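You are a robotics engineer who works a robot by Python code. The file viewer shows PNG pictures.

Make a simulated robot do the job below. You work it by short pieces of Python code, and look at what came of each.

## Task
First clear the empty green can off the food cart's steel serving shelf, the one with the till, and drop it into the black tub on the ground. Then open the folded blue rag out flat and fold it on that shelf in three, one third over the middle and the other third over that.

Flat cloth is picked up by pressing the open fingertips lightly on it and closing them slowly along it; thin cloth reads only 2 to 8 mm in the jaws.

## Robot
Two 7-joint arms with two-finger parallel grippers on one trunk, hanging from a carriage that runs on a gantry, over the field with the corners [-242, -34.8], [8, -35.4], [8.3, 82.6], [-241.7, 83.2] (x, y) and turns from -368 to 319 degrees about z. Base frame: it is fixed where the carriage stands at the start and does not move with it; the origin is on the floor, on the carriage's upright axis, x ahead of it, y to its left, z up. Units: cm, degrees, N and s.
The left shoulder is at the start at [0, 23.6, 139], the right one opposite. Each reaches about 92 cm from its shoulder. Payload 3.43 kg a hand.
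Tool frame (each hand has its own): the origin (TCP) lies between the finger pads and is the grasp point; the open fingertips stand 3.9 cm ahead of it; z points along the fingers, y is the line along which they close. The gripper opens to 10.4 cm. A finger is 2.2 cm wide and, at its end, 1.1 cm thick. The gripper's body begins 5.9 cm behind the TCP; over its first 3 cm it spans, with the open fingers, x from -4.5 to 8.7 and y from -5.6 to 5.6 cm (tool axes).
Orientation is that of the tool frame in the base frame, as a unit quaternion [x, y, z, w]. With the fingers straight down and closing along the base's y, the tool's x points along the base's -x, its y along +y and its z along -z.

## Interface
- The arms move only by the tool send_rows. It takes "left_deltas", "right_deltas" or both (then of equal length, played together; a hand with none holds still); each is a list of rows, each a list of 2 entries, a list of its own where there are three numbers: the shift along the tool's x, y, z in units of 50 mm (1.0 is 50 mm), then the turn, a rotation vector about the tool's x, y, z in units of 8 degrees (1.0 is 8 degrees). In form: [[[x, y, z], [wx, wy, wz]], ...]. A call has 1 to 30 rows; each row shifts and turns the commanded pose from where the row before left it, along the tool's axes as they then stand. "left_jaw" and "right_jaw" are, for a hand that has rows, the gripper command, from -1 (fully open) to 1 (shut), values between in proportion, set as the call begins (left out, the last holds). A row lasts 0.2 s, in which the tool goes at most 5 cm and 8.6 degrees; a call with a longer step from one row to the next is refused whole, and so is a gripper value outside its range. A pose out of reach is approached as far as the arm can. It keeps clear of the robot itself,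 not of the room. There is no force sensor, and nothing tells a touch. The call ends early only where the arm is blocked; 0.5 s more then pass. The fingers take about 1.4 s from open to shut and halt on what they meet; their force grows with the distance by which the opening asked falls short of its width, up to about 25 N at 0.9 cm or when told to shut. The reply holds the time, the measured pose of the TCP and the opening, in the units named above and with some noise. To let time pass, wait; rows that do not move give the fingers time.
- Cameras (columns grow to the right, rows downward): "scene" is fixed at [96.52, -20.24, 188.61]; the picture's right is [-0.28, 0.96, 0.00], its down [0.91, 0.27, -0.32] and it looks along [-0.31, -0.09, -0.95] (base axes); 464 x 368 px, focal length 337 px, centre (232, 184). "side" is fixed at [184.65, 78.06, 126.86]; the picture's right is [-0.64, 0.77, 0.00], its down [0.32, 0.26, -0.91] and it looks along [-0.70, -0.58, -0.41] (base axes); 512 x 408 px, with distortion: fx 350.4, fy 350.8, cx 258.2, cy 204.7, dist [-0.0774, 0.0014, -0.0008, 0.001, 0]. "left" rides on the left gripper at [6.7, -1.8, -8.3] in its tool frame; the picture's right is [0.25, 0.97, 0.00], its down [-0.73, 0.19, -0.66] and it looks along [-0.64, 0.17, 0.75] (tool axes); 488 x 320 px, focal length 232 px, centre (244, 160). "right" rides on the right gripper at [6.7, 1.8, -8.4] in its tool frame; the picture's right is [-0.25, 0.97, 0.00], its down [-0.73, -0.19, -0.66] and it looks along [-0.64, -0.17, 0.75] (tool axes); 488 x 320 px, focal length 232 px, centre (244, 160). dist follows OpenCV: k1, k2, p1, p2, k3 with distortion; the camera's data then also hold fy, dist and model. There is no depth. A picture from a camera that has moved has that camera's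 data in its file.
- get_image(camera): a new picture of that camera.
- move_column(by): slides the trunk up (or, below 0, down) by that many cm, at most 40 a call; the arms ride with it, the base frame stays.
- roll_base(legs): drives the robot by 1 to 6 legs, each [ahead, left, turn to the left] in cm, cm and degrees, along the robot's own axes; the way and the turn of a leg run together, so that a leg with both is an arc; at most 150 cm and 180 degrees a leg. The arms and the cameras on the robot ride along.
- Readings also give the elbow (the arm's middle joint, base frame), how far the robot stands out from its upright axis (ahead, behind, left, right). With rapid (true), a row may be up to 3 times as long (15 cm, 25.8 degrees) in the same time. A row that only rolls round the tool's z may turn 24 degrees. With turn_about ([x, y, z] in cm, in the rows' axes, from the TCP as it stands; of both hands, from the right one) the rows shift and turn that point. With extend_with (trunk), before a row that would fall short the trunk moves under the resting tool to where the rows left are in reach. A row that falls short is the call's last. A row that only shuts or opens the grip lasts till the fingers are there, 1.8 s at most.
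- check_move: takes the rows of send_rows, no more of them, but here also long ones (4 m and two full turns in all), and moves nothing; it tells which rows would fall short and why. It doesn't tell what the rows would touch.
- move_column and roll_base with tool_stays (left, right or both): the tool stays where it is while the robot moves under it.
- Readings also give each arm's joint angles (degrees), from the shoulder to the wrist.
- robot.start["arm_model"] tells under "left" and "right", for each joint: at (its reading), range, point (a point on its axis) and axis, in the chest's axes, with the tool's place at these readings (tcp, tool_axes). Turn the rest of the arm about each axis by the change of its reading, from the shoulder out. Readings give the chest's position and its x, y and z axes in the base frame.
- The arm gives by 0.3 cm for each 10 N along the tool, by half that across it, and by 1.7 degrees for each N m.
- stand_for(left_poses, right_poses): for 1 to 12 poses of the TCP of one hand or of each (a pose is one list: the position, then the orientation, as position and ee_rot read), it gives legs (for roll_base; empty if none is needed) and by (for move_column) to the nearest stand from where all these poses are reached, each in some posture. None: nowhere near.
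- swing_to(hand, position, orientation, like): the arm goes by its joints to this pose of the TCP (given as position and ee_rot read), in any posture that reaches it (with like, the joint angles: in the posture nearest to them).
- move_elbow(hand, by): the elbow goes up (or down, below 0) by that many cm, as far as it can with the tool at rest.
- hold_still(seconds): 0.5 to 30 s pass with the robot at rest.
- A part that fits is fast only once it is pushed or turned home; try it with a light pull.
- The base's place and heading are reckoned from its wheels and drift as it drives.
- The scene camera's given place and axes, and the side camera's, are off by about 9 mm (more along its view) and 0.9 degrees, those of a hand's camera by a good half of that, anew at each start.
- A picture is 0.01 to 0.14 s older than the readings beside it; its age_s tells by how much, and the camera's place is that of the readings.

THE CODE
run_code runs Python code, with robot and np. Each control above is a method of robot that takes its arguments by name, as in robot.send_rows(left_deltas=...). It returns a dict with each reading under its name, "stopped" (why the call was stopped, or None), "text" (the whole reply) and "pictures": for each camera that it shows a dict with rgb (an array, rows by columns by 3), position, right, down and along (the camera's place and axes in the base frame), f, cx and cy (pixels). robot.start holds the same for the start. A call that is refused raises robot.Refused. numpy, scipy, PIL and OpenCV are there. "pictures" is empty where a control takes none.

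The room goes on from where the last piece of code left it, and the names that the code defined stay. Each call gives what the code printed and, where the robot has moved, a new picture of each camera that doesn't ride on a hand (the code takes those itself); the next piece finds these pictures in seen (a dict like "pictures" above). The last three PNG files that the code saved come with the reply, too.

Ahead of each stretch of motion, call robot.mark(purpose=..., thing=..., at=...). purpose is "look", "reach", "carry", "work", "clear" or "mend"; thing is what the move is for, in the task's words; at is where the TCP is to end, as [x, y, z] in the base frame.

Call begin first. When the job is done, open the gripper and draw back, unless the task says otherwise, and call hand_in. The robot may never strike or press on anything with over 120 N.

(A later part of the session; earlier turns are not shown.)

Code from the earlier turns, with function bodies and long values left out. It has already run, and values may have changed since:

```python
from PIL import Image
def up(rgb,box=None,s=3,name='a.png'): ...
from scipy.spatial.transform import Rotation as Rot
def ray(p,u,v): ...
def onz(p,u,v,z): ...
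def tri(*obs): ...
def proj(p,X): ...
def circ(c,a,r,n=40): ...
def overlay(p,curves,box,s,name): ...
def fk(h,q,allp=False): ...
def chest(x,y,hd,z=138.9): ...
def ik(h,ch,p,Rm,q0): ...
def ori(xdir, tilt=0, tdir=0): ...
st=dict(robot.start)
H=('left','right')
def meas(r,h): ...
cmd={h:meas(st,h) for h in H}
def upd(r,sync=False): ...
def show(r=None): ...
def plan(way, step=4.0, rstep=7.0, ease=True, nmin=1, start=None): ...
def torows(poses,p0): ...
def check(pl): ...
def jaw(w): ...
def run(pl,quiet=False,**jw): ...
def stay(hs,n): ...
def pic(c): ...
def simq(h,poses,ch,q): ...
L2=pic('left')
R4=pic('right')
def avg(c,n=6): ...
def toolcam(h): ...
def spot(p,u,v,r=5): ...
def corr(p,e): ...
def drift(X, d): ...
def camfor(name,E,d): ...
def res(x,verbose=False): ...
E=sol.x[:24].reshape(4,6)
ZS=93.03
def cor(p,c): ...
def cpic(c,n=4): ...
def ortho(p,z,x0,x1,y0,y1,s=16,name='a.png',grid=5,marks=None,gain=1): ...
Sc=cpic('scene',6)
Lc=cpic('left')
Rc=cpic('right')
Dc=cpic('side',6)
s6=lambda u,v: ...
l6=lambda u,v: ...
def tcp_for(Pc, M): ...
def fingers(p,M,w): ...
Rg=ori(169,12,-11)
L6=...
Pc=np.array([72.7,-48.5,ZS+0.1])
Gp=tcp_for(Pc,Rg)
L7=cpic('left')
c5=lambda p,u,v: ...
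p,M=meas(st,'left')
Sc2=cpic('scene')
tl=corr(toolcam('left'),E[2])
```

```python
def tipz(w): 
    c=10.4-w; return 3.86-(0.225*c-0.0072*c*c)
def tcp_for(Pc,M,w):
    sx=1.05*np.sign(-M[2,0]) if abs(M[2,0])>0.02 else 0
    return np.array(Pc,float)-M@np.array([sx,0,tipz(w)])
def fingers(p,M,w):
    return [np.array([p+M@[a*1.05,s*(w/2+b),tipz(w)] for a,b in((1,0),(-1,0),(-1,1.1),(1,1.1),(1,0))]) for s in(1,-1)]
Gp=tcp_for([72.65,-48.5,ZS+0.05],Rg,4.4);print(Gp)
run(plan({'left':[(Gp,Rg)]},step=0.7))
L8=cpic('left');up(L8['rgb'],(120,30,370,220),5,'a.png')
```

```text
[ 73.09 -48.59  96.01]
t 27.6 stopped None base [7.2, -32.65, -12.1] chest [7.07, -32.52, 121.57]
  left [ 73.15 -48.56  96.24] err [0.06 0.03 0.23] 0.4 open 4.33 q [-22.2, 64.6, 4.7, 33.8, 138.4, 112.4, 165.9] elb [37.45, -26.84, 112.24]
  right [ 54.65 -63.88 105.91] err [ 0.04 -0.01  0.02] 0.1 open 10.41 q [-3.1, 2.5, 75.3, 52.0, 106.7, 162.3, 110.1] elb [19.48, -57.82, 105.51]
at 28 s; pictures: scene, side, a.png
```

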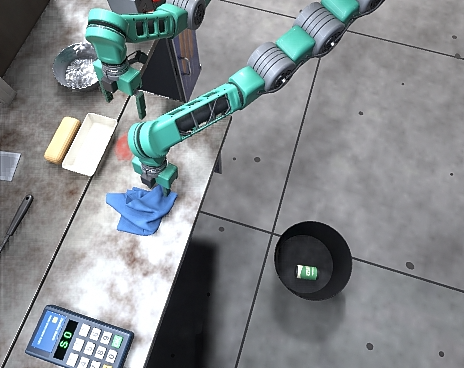

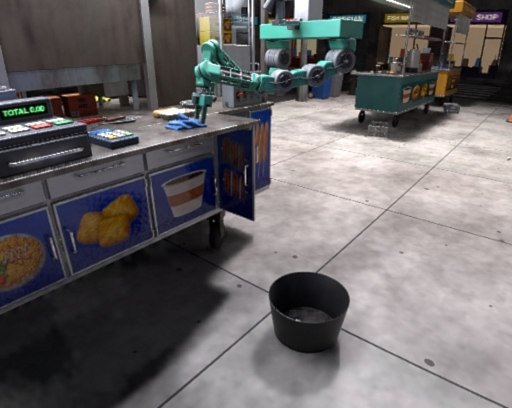

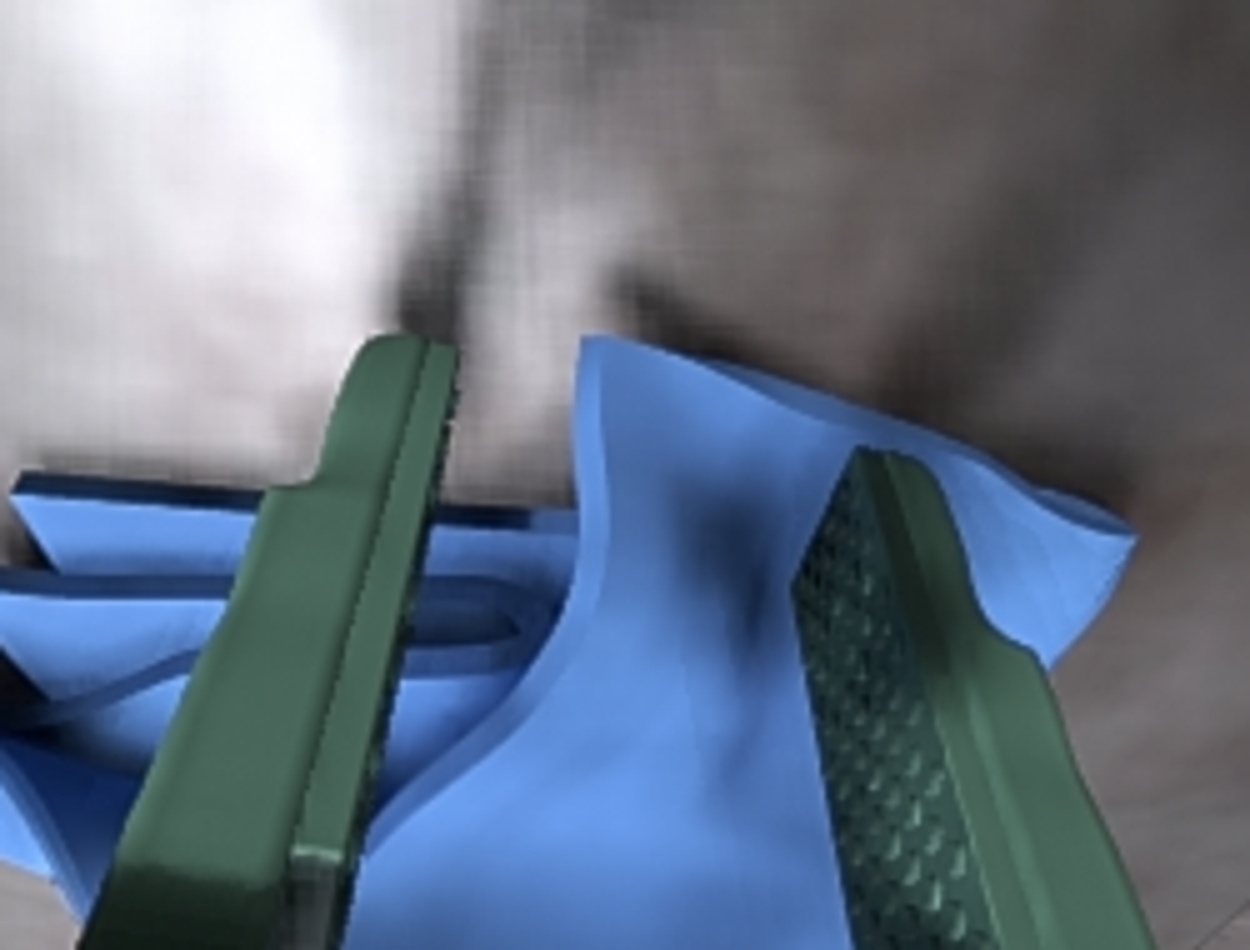

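```python
robot.mark(purpose='work',thing='pinch the corner of the blue rag',at=Gp.tolist())
def slowclose(hs,ws,dz,show_=True):
    for w,d in zip(ws,dz):
        pl={h:[(cmd[h][0]+cmd[h][1][:,2]*d,cmd[h][1])] for h in hs}
        r=run(pl,quiet=True,**{h:w for h in hs})
        print(w,[(h,r[h+'_opening'],meas(r,h)[0]-cmd[h][0]) for h in hs],r['time_s'])
slowclose(['left'],[2.8,1.4],[0.05,0.1])
L9=cpic('left');up(L9['rgb'],(120,30,370,260),5,'a.png')
```

```text
2.8 [('left', 2.77, array([ 0.03, -0.02,  0.09]))] 33.2
1.4 [('left', 1.44, array([-0.19,  0.04,  0.09]))] 34.1
at 34 s; pictures: scene, side, a.png
```

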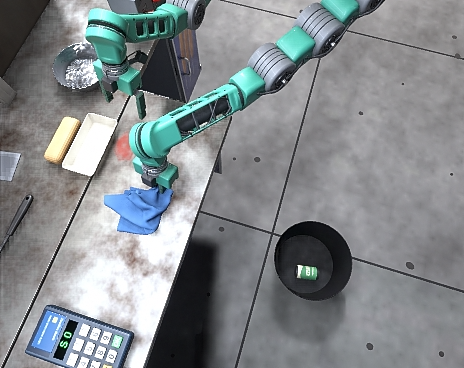

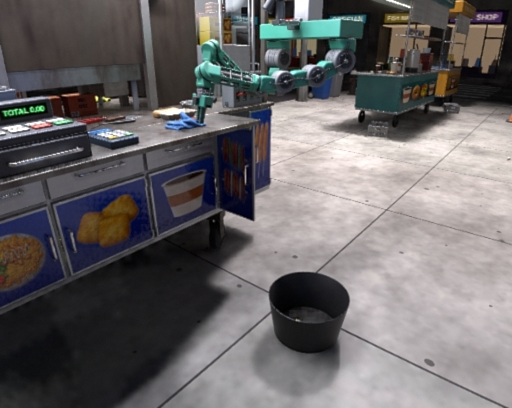

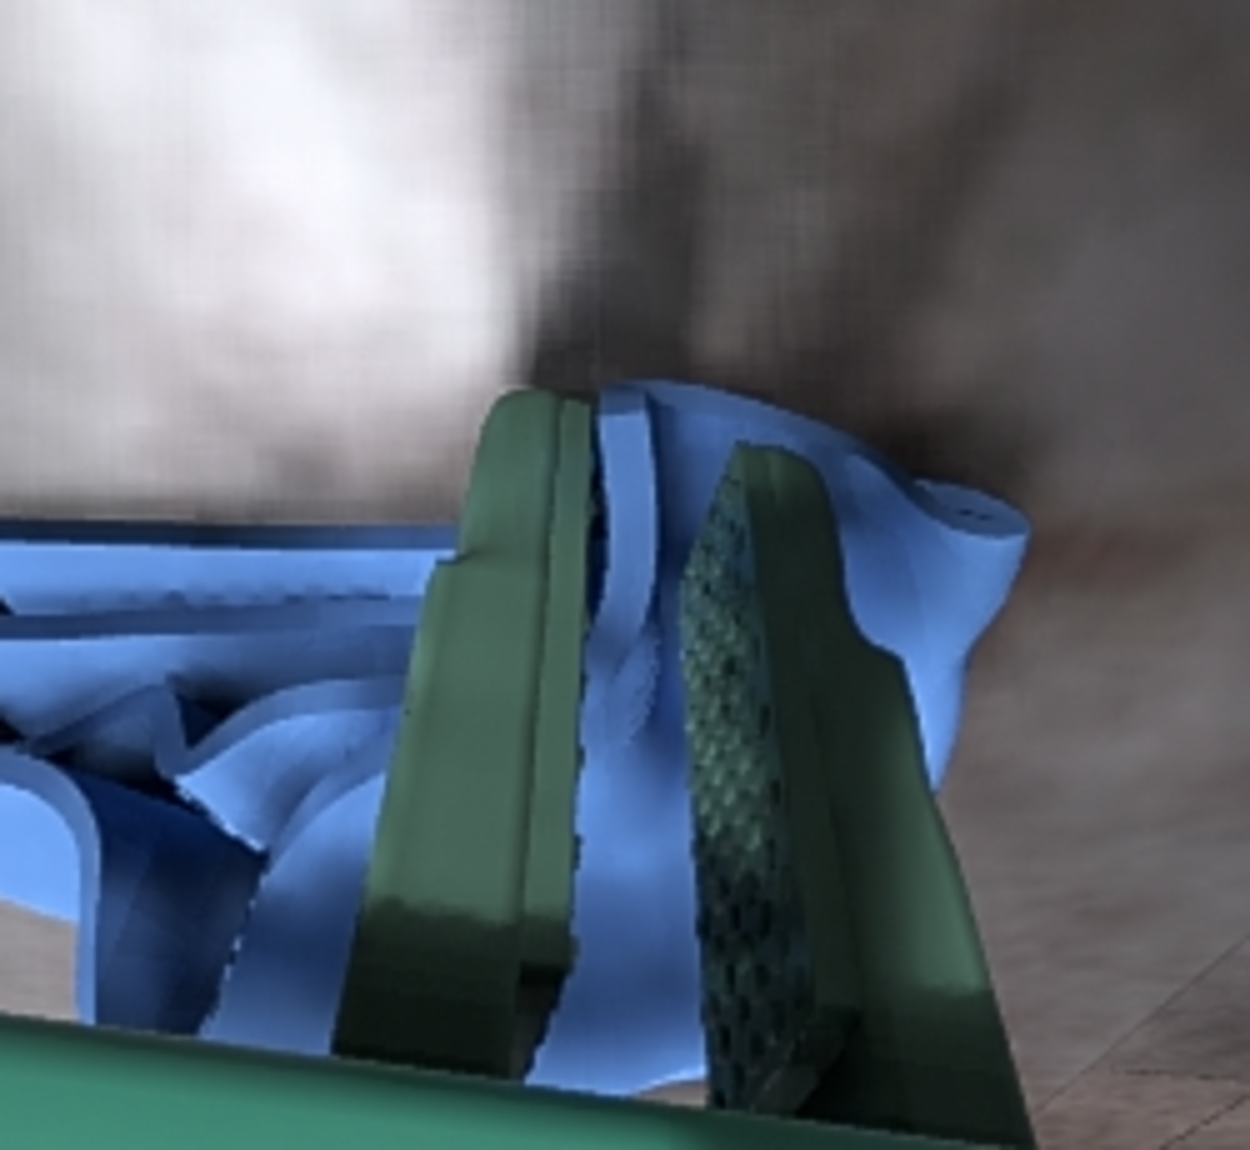

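```python
run(stay(['left'],1),left=0)
L10=cpic('left',2);up(L10['rgb'],(120,30,370,260),4,'a.png')
for nm,x,uv in [('-y tip +x',1.05,(590,402)),('+y tip +x',1.05,(740,443)),('+y tip -x',-1.05,(682,580))]:
    o,d=ray(tl,120+uv[0]/5,30+uv[1]/5);print(nm,o+d*(x-o[0])/d[0],tipz(1.44))
def curch():
    return np.array(st['chest position']),Rot.from_euler('z',st['robot x, y, heading'][2],degrees=True).as_matrix()
q=st['left_joint angles']
for p,M in [([71,-47,104],ori(150,15,-20)),([68,-45,114],ori(125,22,-15)),([66,-43,124],ori(105,30,-10)),([66,-43,132],ori(95,40,-5)),([60,-40,126],ori(95,35,-5))]:
    q,e=ik('left',curch(),p,M,q);print(p,q,round(e,2))
```

```text
t 35.3 stopped None base [7.2, -32.65, -12.1] chest [7.05, -32.51, 121.56]
  left [ 72.96 -48.53  96.  ] err [-0.16  0.06  0.14] 0.3 open 0.39 q [-22.2, 63.6, 5.1, 34.5, 138.7, 112.3, 165.6] elb [37.83, -26.86, 111.88]
  right [ 54.63 -63.87 105.89] err [0.02 0.   0.  ] 0.0 open 10.41 q [-3.1, 2.5, 75.3, 52.0, 106.7, 162.4, 110.1] elb [19.48, -57.82, 105.51]
-y tip +x [ 1.05 -0.83  2.24] 2.4220275199999994
+y tip +x [1.05 0.82 2.13] 2.4220275199999994
+y tip -x [-1.05  0.82  2.35] 2.4220275199999994
[71, -47, 104] [-21.44  52.02  22.31  42.87 130.34 128.59 136.22] 0.0
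[68, -45, 114] [-22.66  43.11  43.92  42.79 118.48 139.82 102.09] 0.0
[66, -43, 124] [-24.01  43.06  59.05  36.51 109.76 143.53  76.49] 0.0
[66, -43, 132] [-26.68  50.28  59.83  33.57 106.01 137.29  68.21] 0.0
[60, -40, 126] [-27.41  25.59  80.28  38.82  97.95 149.4   59.56] 0.0
at 35 s; pictures: scene, side, a.png
```

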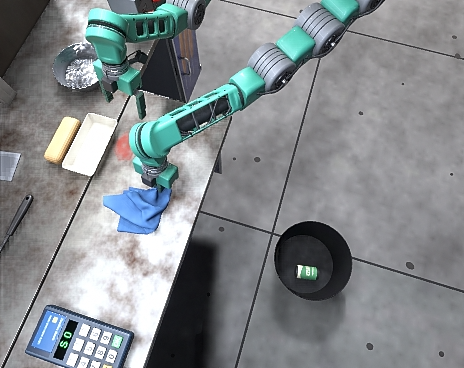

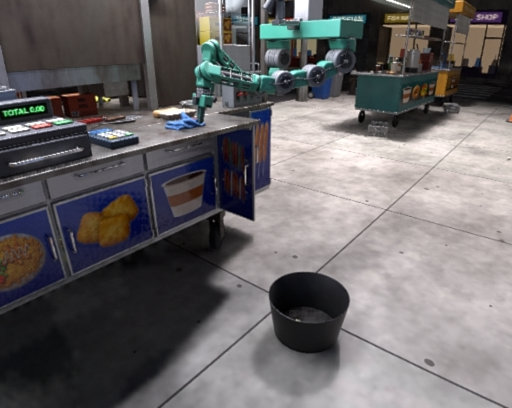

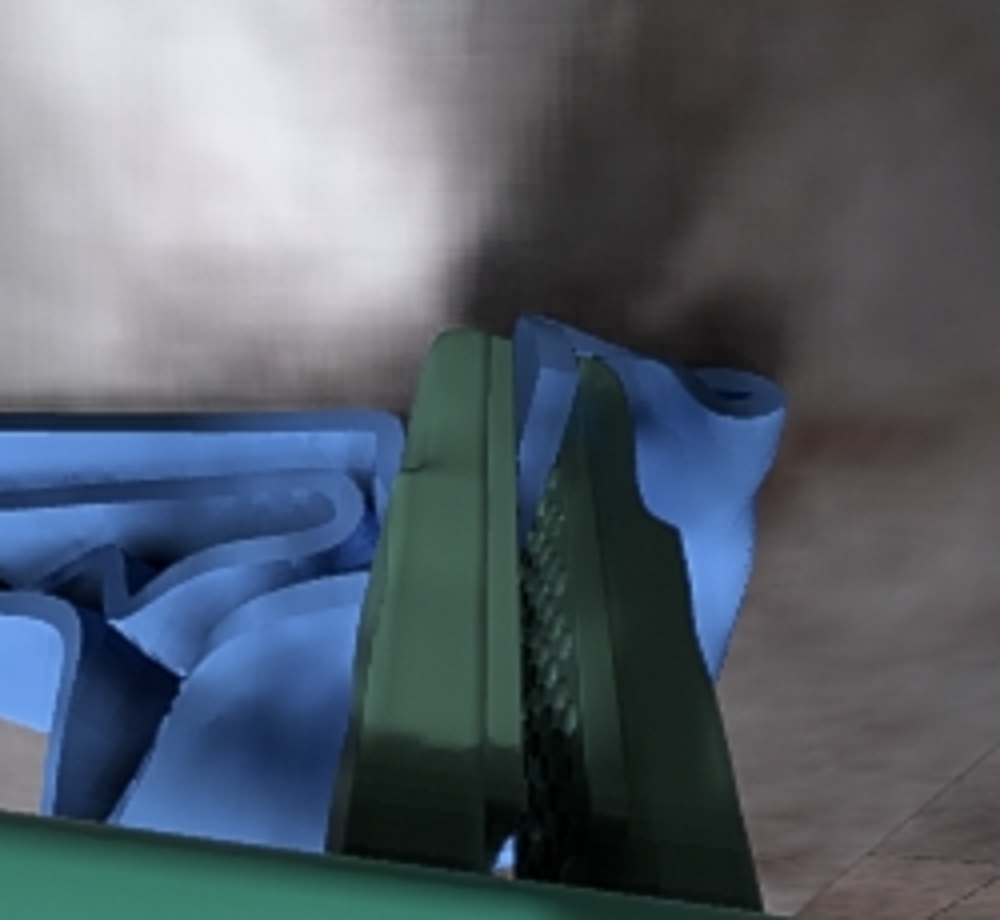

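```python
def tipz(w): return 3.86-0.183*(10.4-w)
pl=plan({'left':[([72.3,-47.8,102],ori(160,14,-15)),([70,-46,111],ori(135,20,-15)),([67,-44.5,120],ori(110,28,-10))]},step=2.5,rstep=6)
r=check(pl)
if 'every row is in reach' in r['text']:
    robot.mark(purpose='work',thing='lift the blue rag by a corner to open it',at=[67,-44.5,120])
    run(pl)
def look3(sb=(70,100,230,260),db=(150,40,270,150)):
    global Sc,Dc,Lc,Rc
    Sc=cpic('scene',2);Dc=cpic('side',2);Lc=cpic('left',1);Rc=cpic('right',1)
    i1=up(Sc['rgb'],sb,800/(sb[3]-sb[1]),'a.png');i2=up(Dc['rgb'],db,800/(db[3]-db[1]),'a.png')
    im=Image.new('RGB',(i1.width+i2.width,800));im.paste(i1,(0,0));im.paste(i2,(i1.width,0));im.save('a.png')
    up(Lc['rgb'],None,2.5,'b.png');up(Rc['rgb'],None,2.5,'c.png')
look3()
```

```text
13 rows: every row is in reach
t 38.3 stopped None base [7.2, -32.65, -12.1] chest [7.03, -32.51, 121.55]
  left [ 67.1  -44.37 120.18] err [0.1  0.13 0.18] 0.5 open 0.32 q [-24.4, 45.5, 45.7, 45.5, 110.5, 143.7, 82.6] elb [34.23, -25.77, 114.5]
  right [ 54.6  -63.87 105.88] err [-0.01  0.   -0.01] 0.0 open 10.41 q [-3.1, 2.5, 75.3, 52.0, 106.7, 162.4, 110.1] elb [19.48, -57.82, 105.51]
at 39 s; pictures: scene, side, a.png, b.png, c.png
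```

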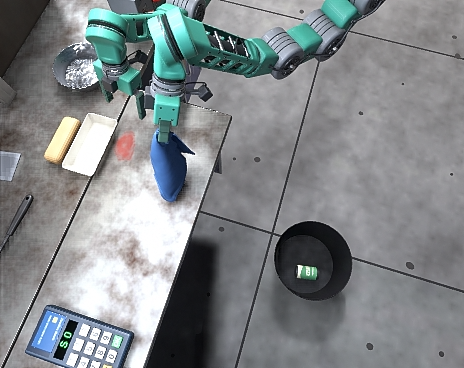

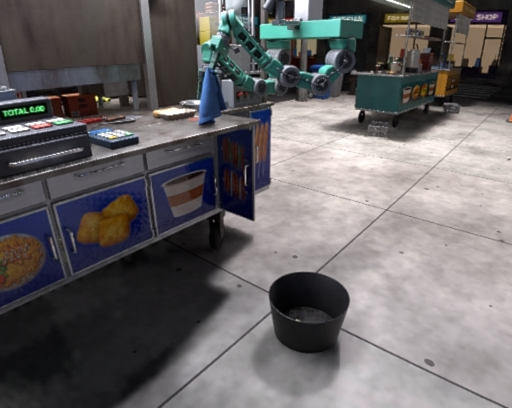

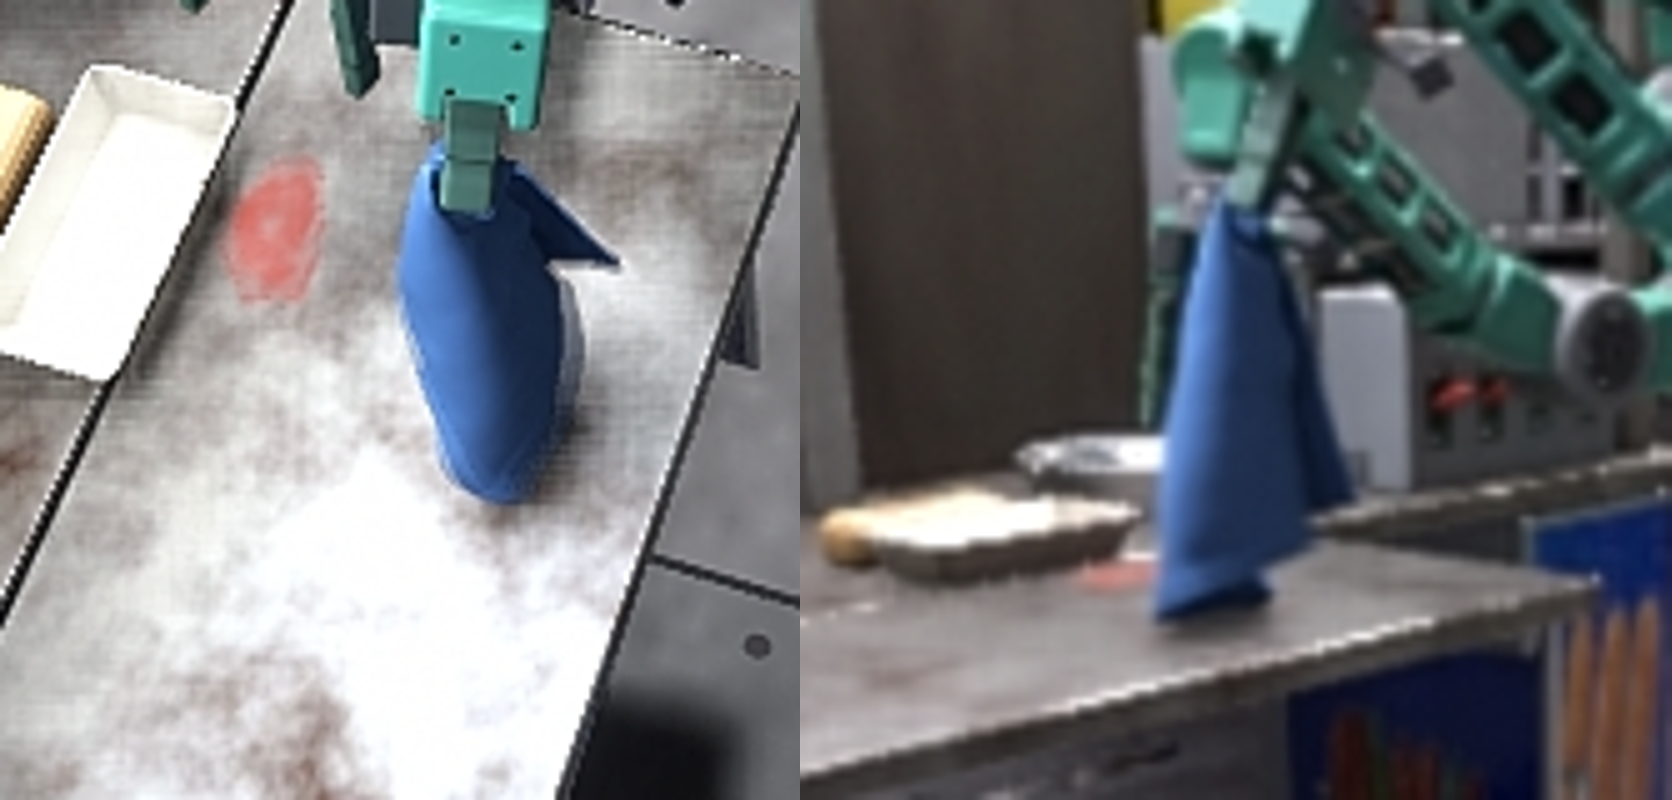

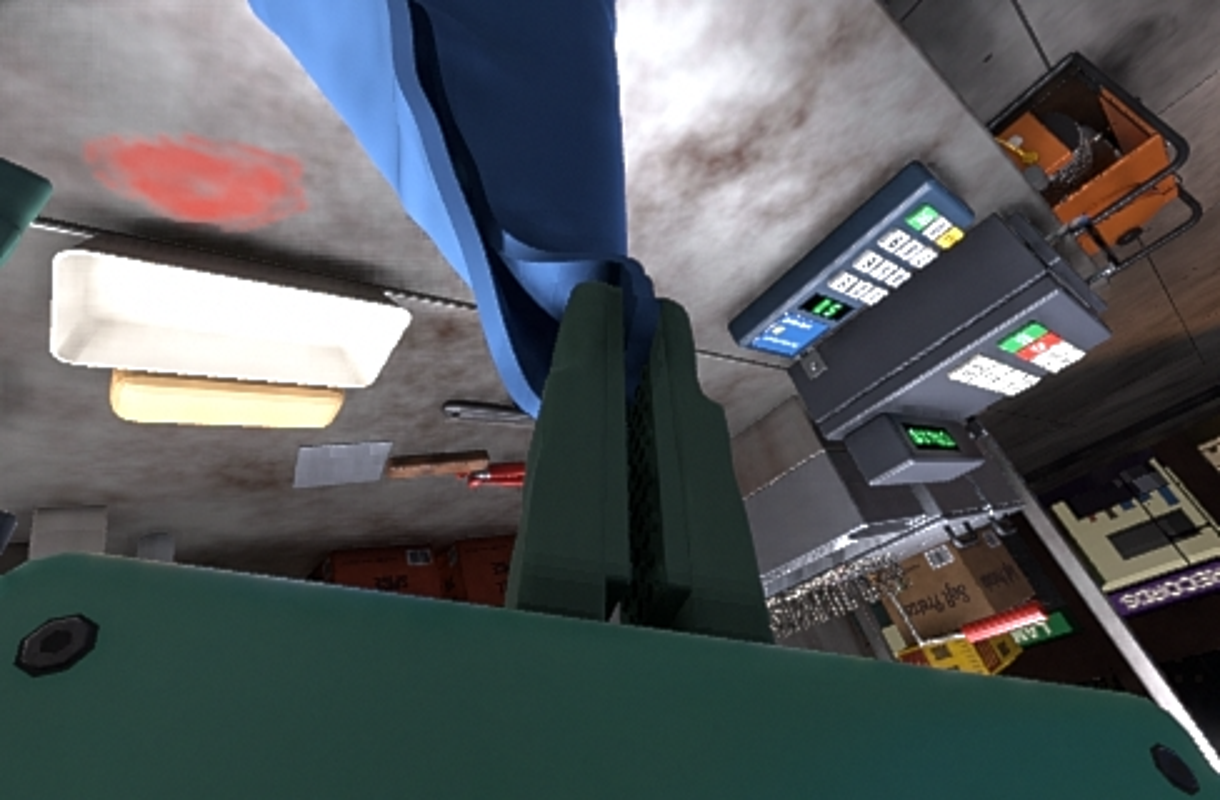

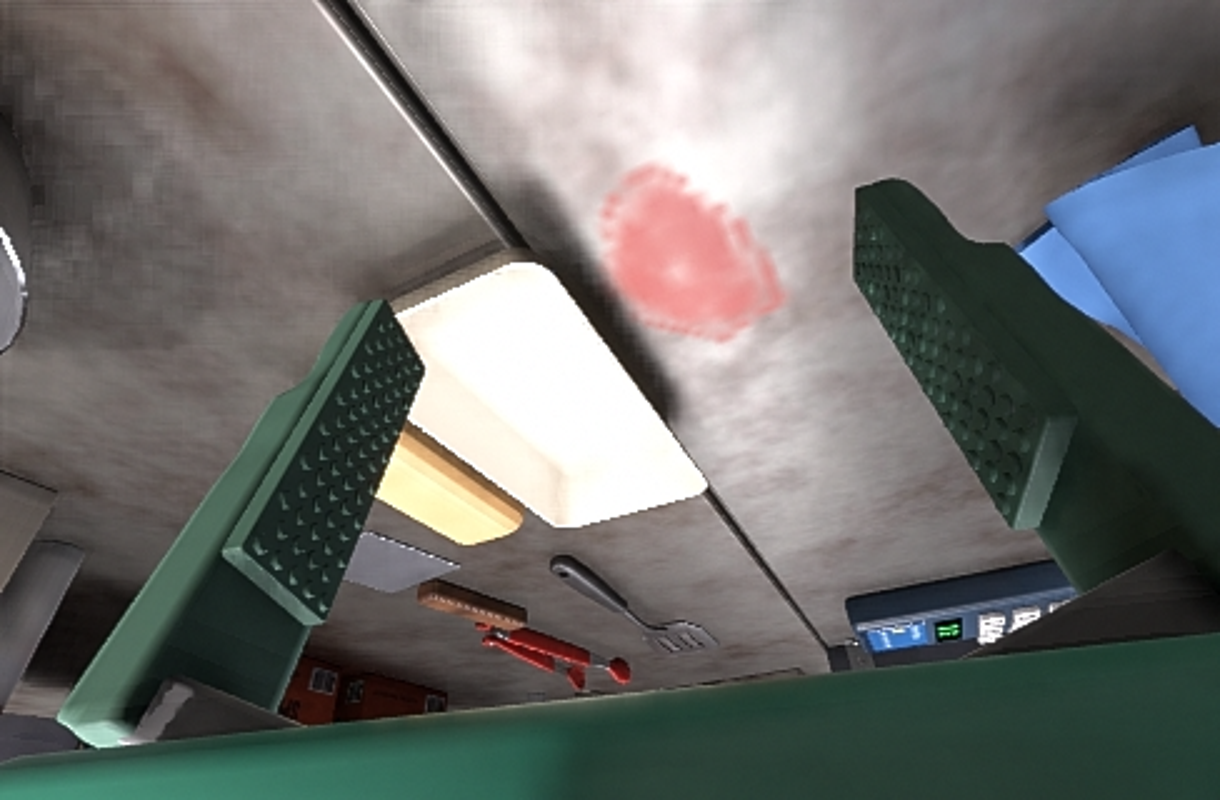

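```python
Sc=cpic('scene',6);Dc=cpic('side',6)
p,M=meas(st,'left');tipL=p+M[:,2]*tipz(0.3);print('tip',tipL)
c,e=tri((Sc,194,153.2),(Dc,226.6,109.2));print(c,e,np.linalg.norm(c-tipL))
print('bottom',tri((Sc,70+505/5,100+503/5),(Dc,150+355/7.27,40+618/7.27)))
for uv in [(1193,125),(1046,209),(1018,250)]: print(uv,onz(Rc,uv[0]/2.5,uv[1]/2.5,93.4),onz(Rc,uv[0]/2.5,uv[1]/2.5,96))
up(Sc['rgb'],(135,115,210,210),11,'a.png');up(Dc['rgb'],(185,58,240,132),14,'b.png');up(Rc['rgb'],(380,20,488,200),6,'c.png')
```

```text
tip [ 68.03 -44.54 118.4 ]
[ 62.23 -41.17 100.11] [0.08, 0.08] 19.480783683082635
bottom (array([ 76.47, -44.51,  94.46]), [0.59, 0.59])
(1193, 125) [ 65.66 -46.04  93.4 ] [ 63.1  -48.04  96.  ]
(1046, 209) [ 67.15 -50.37  93.4 ] [ 64.38 -51.77  96.  ]
(1018, 250) [ 68.92 -51.23  93.4 ] [ 65.91 -52.51  96.  ]
at 41 s; pictures: a.png, b.png, c.png
```

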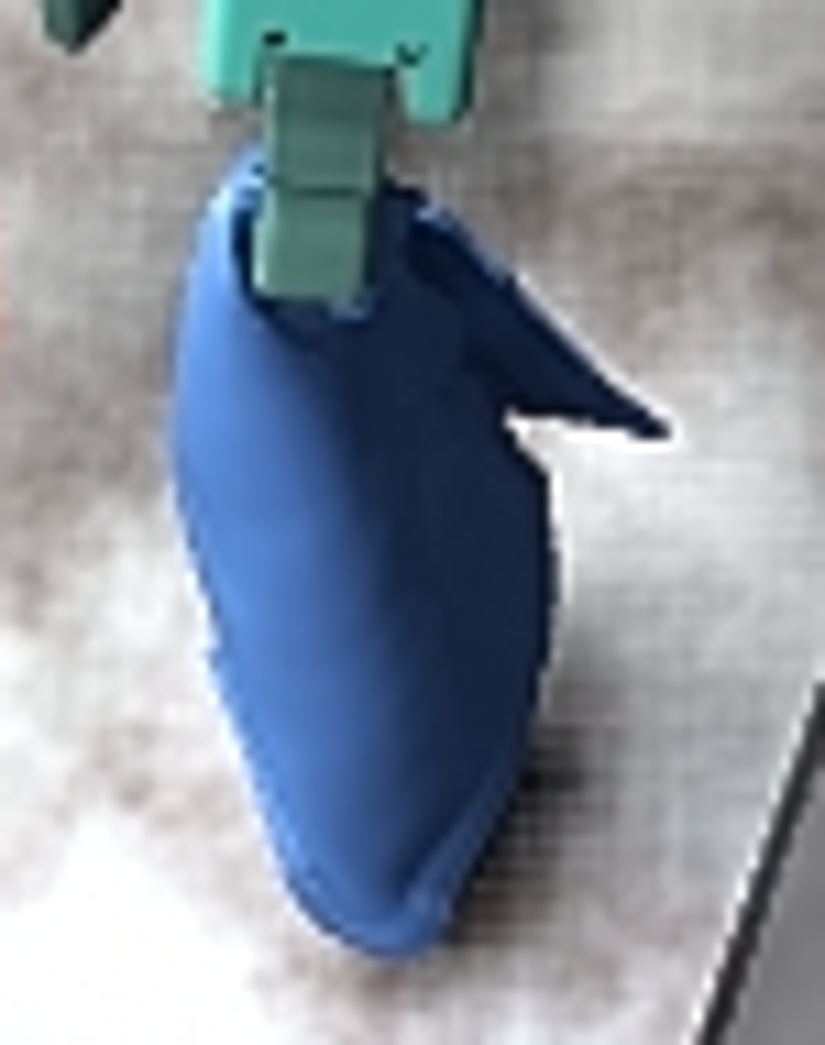

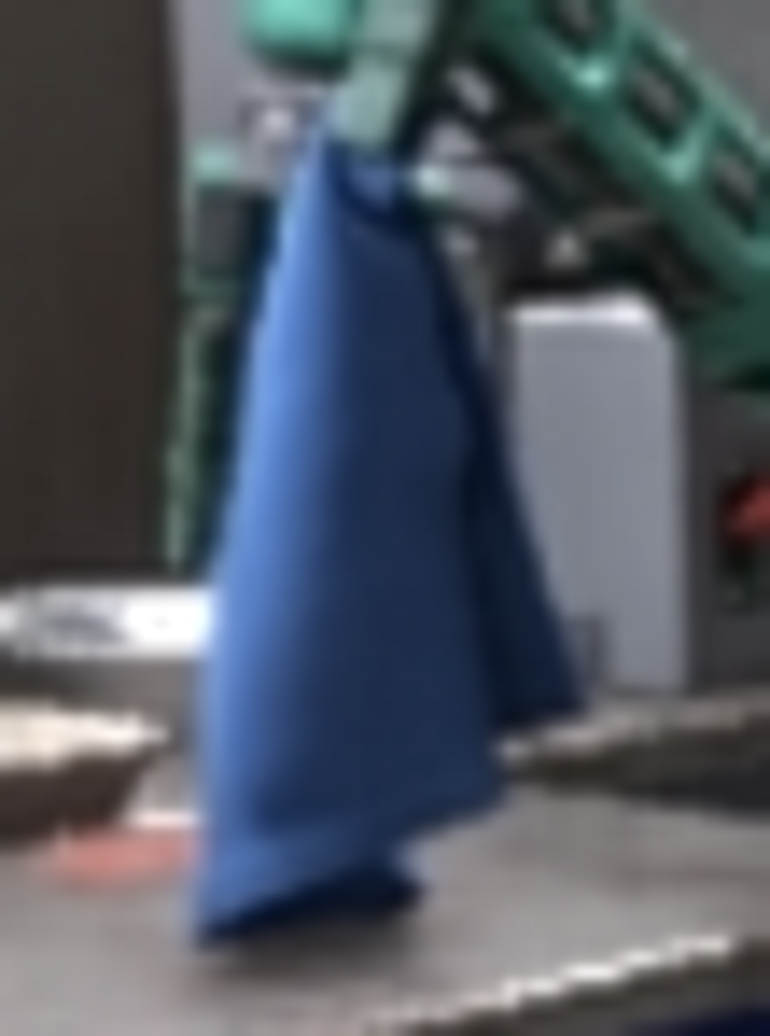

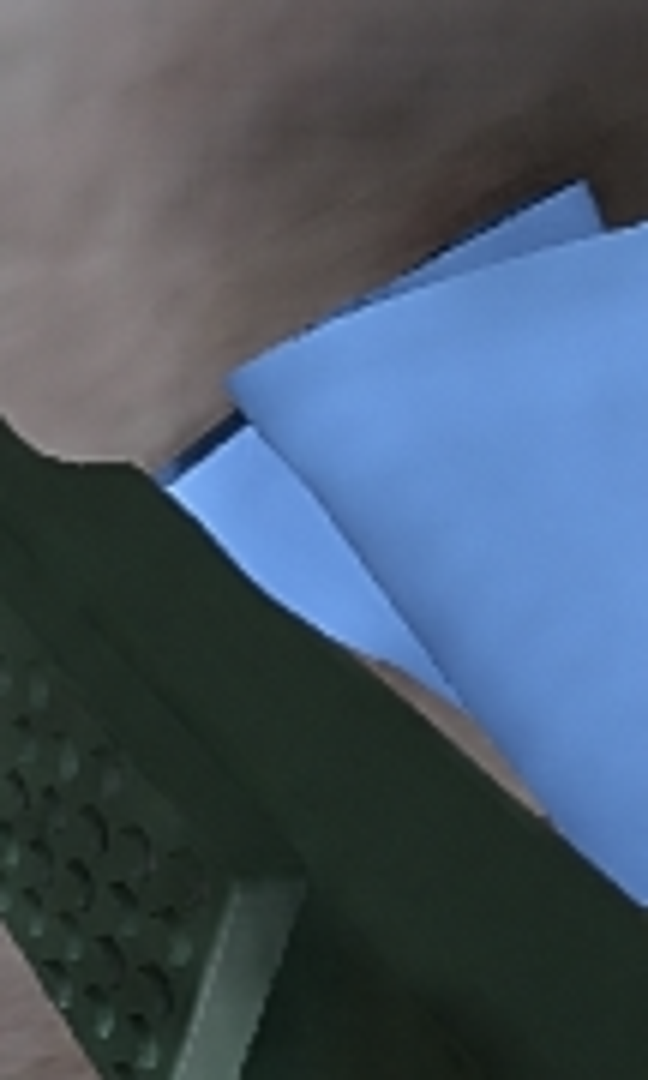

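```python
Rl2=ori(188,28,-25);Rr=ori(185,55,5)
pl=plan({'left':[([67,-44.5,126.5],ori(135,28,-15)),([67,-44,129],Rl2)],'right':[([54,-59,110],ori(176,28,-5)),([54.5,-50.6,115],Rr)]},step=3,rstep=6.5)
r=check(pl)
for h in H:
    o=simq(h,pl[h][::3]+[pl[h][-1]],curch(),st[h+'_joint angles']);print(h,[(q.round(0).tolist(),round(e,2)) for q,e in o])
```

```text
14 rows: every row is in reach
left [([-24.0, 46.0, 46.0, 45.0, 110.0, 145.0, 84.0], 0.0), ([-24.0, 55.0, 43.0, 42.0, 107.0, 150.0, 98.0], 0.0), ([-23.0, 60.0, 39.0, 43.0, 106.0, 154.0, 113.0], 0.0), ([-22.0, 62.0, 35.0, 46.0, 105.0, 158.0, 129.0], 0.0), ([-21.0, 64.0, 31.0, 50.0, 104.0, 160.0, 145.0], 0.0), ([-21.0, 64.0, 30.0, 51.0, 104.0, 161.0, 147.0], 0.0)]
right [([-4.0, 2.0, 75.0, 55.0, 108.0, 161.0, 111.0], 0.0), ([-8.0, -2.0, 70.0, 72.0, 116.0, 152.0, 117.0], 0.0), ([-11.0, -4.0, 64.0, 85.0, 124.0, 142.0, 125.0], 0.0), ([-15.0, -5.0, 59.0, 94.0, 133.0, 130.0, 134.0], 0.0), ([-17.0, -6.0, 54.0, 102.0, 140.0, 117.0, 141.0], 0.0), ([-18.0, -7.0, 53.0, 103.0, 141.0, 115.0, 142.0], 0.0)]
at 41 s; pictures: scene, side
```

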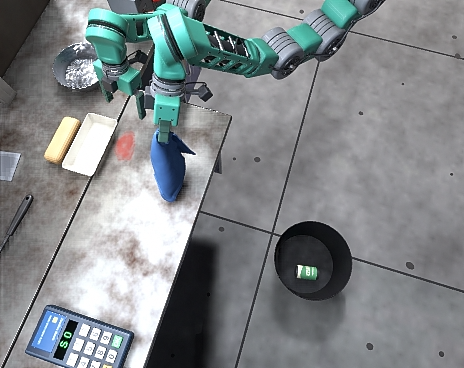

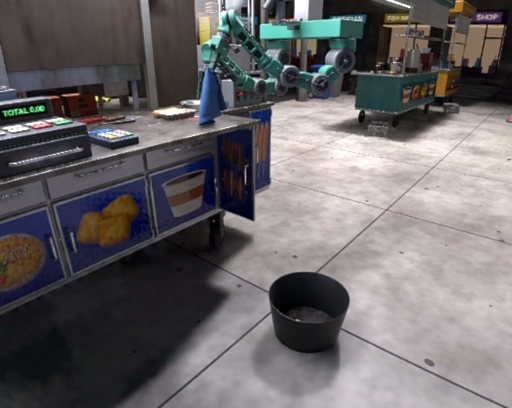

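```python
robot.mark(purpose='reach',thing='second corner of the hanging blue rag',at=[62,-49.5,110])
run(pl,right=6.0)
look3(sb=(90,70,230,210),db=(160,35,260,140))
```

```text
t 44.5 stopped None base [7.2, -32.65, -12.1] chest [7.09, -32.44, 121.34]
  left [ 67.16 -43.92 129.13] err [0.16 0.08 0.13] 0.5 open 0.27 q [-21.3, 63.0, 34.7, 46.4, 107.9, 157.4, 150.2] elb [37.37, -25.66, 119.68]
  right [ 54.59 -50.6  115.17] err [0.09 0.   0.17] 0.2 open 6.0 q [-17.3, -10.6, 59.5, 98.8, 142.6, 113.2, 143.0] elb [13.6, -54.15, 97.54]
at 46 s; pictures: scene, side, a.png, b.png, c.png
```

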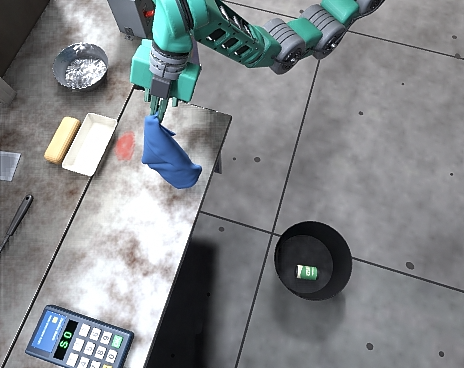

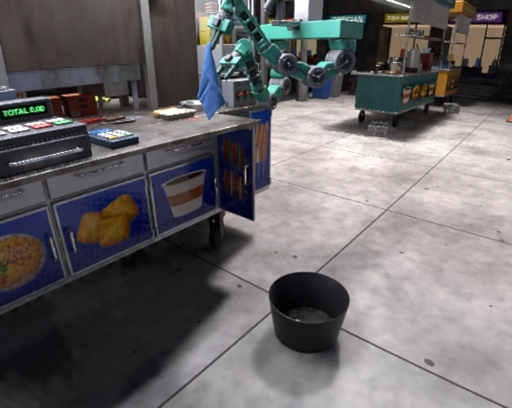

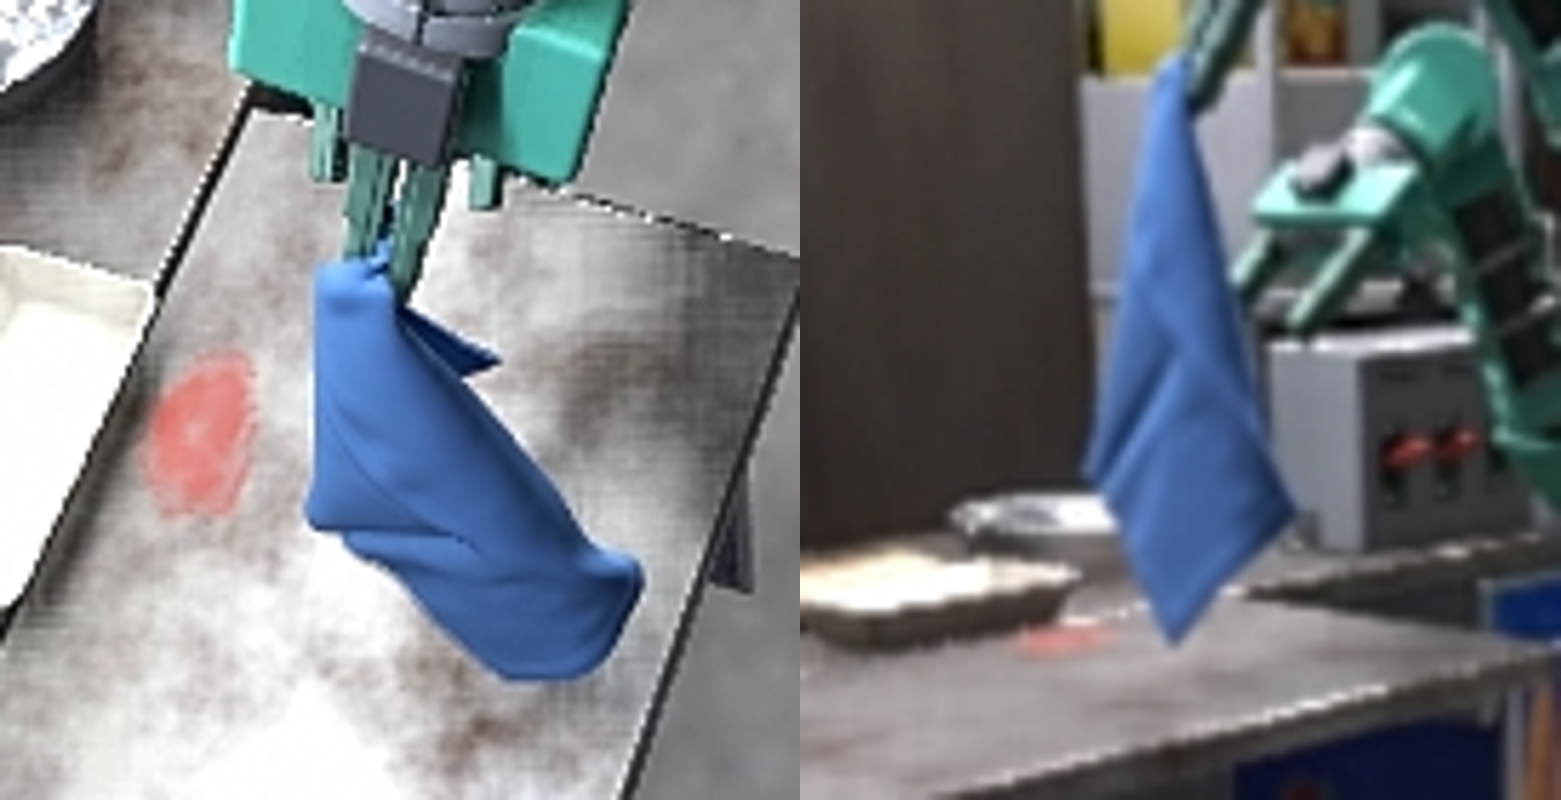

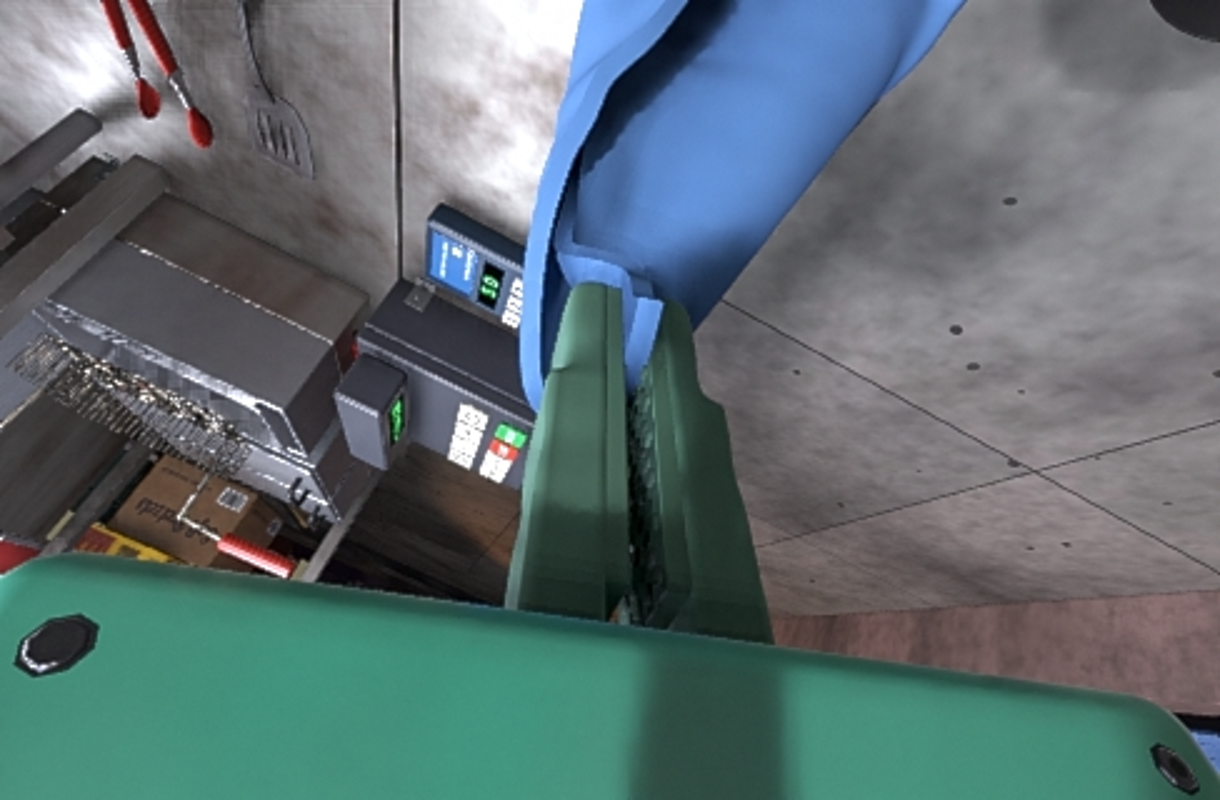

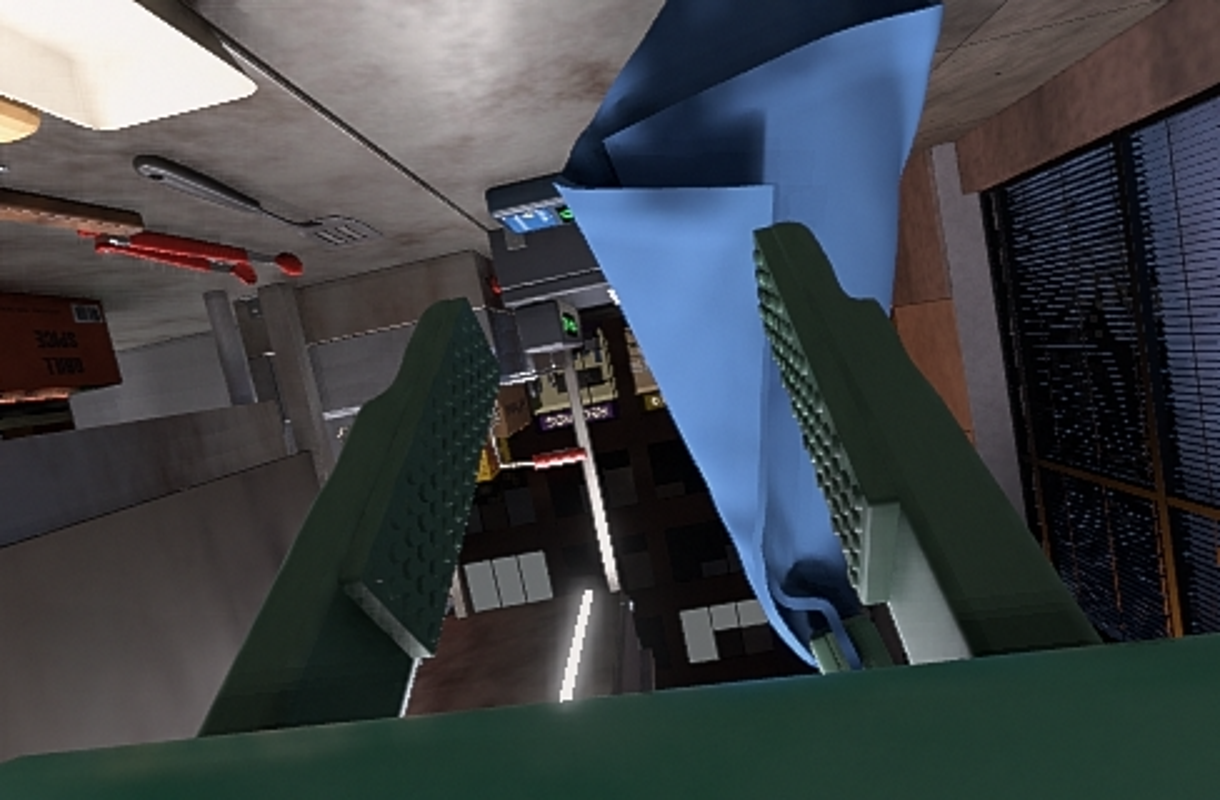

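```python
Sc=cpic('scene',4);Rc=cpic('right',3);Dc=cpic('side',4);Lc=cpic('left',2)
up(Rc['rgb'],(200,0,390,280),4,'a.png');up(Sc['rgb'],(135,105,210,195),11,'b.png')
p,M=meas(st,'left');tipL=p+M[:,2]*tipz(0.3)
C,e=tri((Sc,177.9,133.0),(Rc,773/2.5,185/2.5));print('C',C,e,np.linalg.norm(C-tipL),tipL)
print('ridge',tri((Sc,143.7,161),(Rc,555/2.5,185/2.5)),tri((Dc,160+283/7.62,35+472/7.62),(Rc,555/2.5,185/2.5)))
print('right ridge',tri((Sc,90+640/5.714,70+565/5.714),(Rc,942/2.5,5/2.5),(Dc,160+497/7.62,35+515/7.62)))
print('bottom',tri((Sc,90+505/5.714,70+680/5.714),(Dc,160+375/7.62,35+646/7.62)))
```

```text
C [ 62.07 -44.95 110.07] [0.38, 0.38] 18.283554193077162 [ 68.01 -44.33 127.35]
ridge (array([ 70.48, -52.06, 106.17]), [0.43, 0.43]) (array([ 70.44, -52.38, 106.08]), [0.26, 0.26])
right ridge (array([ 67.45, -36.8 , 104.08]), [0.05, 0.1, 0.1])
bottom (array([ 72.53, -42.68,  96.45]), [0.15, 0.15])
at 48 s; pictures: a.png, b.png
```

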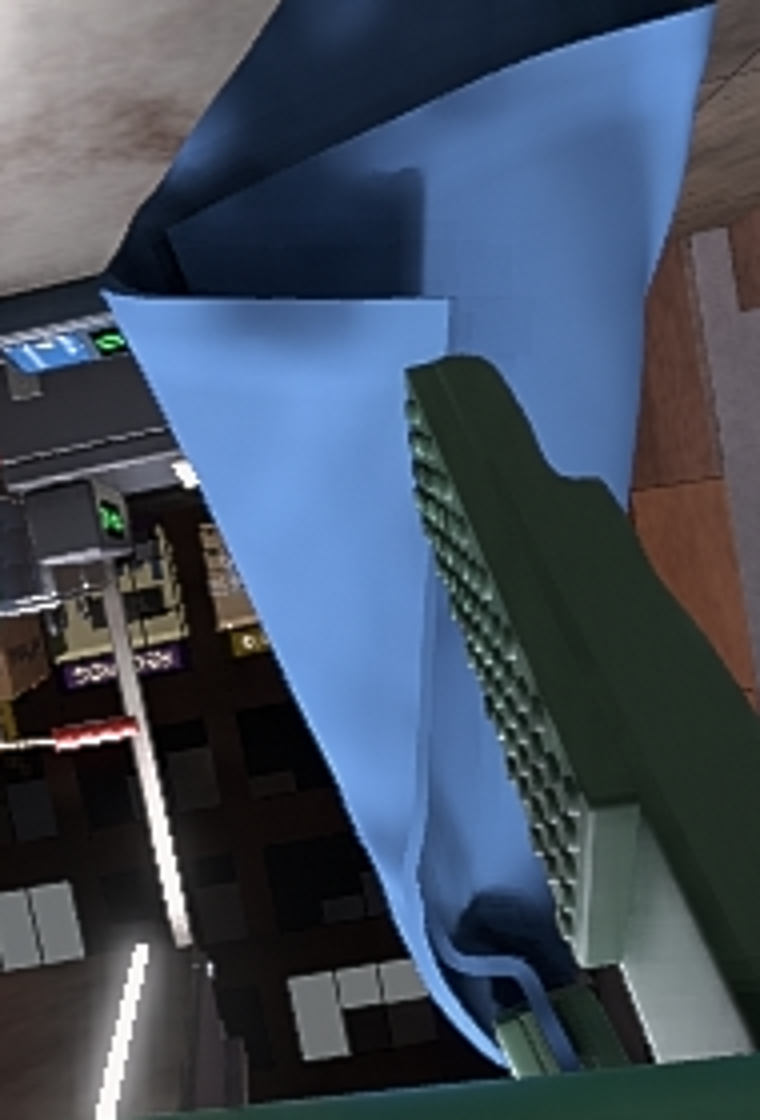

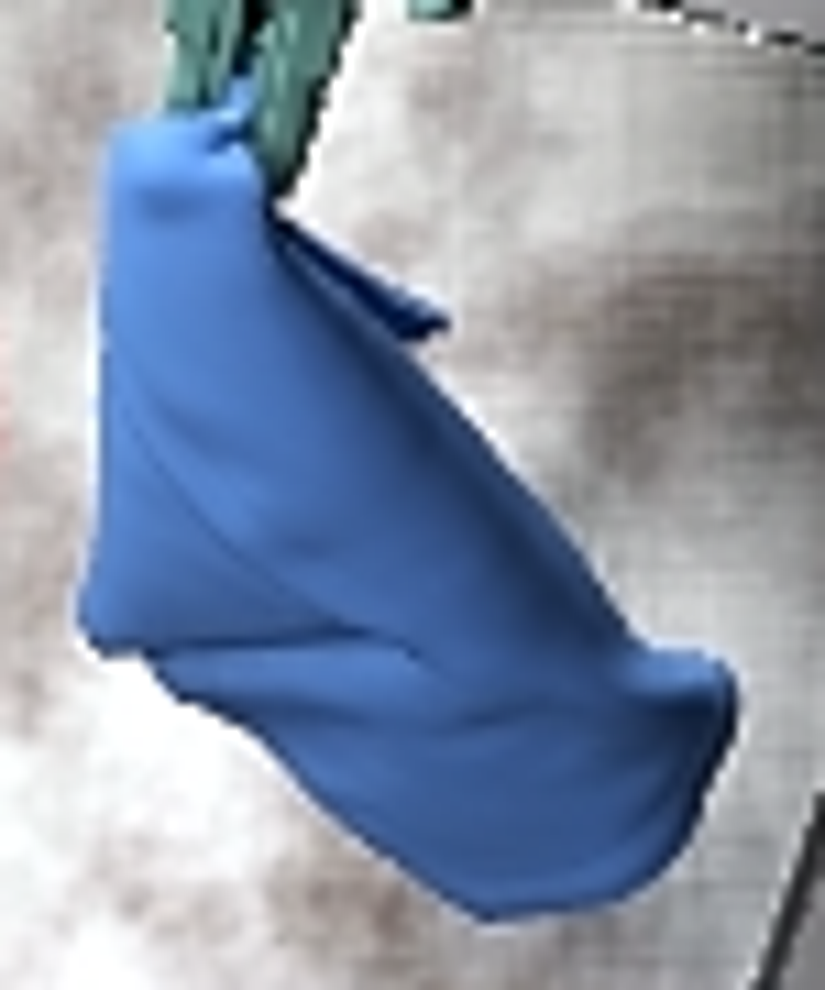

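```python
import time
ims=[]
for i in range(4):
    r_=cpic('right',1);s_=cpic('scene',1)
    ims.append((up(r_['rgb'],(270,40,350,110),4,'a.png'),up(s_['rgb'],(155,115,195,150),8,'a.png')));time.sleep(0.5)
im=Image.new('RGB',(1280,560))
for i,(a_,b_) in enumerate(ims): im.paste(a_,(320*i,0));im.paste(b_,(320*i,280))
im.save('a.png');Rc,Sc=r_,s_
```

```text
at 48 s; pictures: a.png
```

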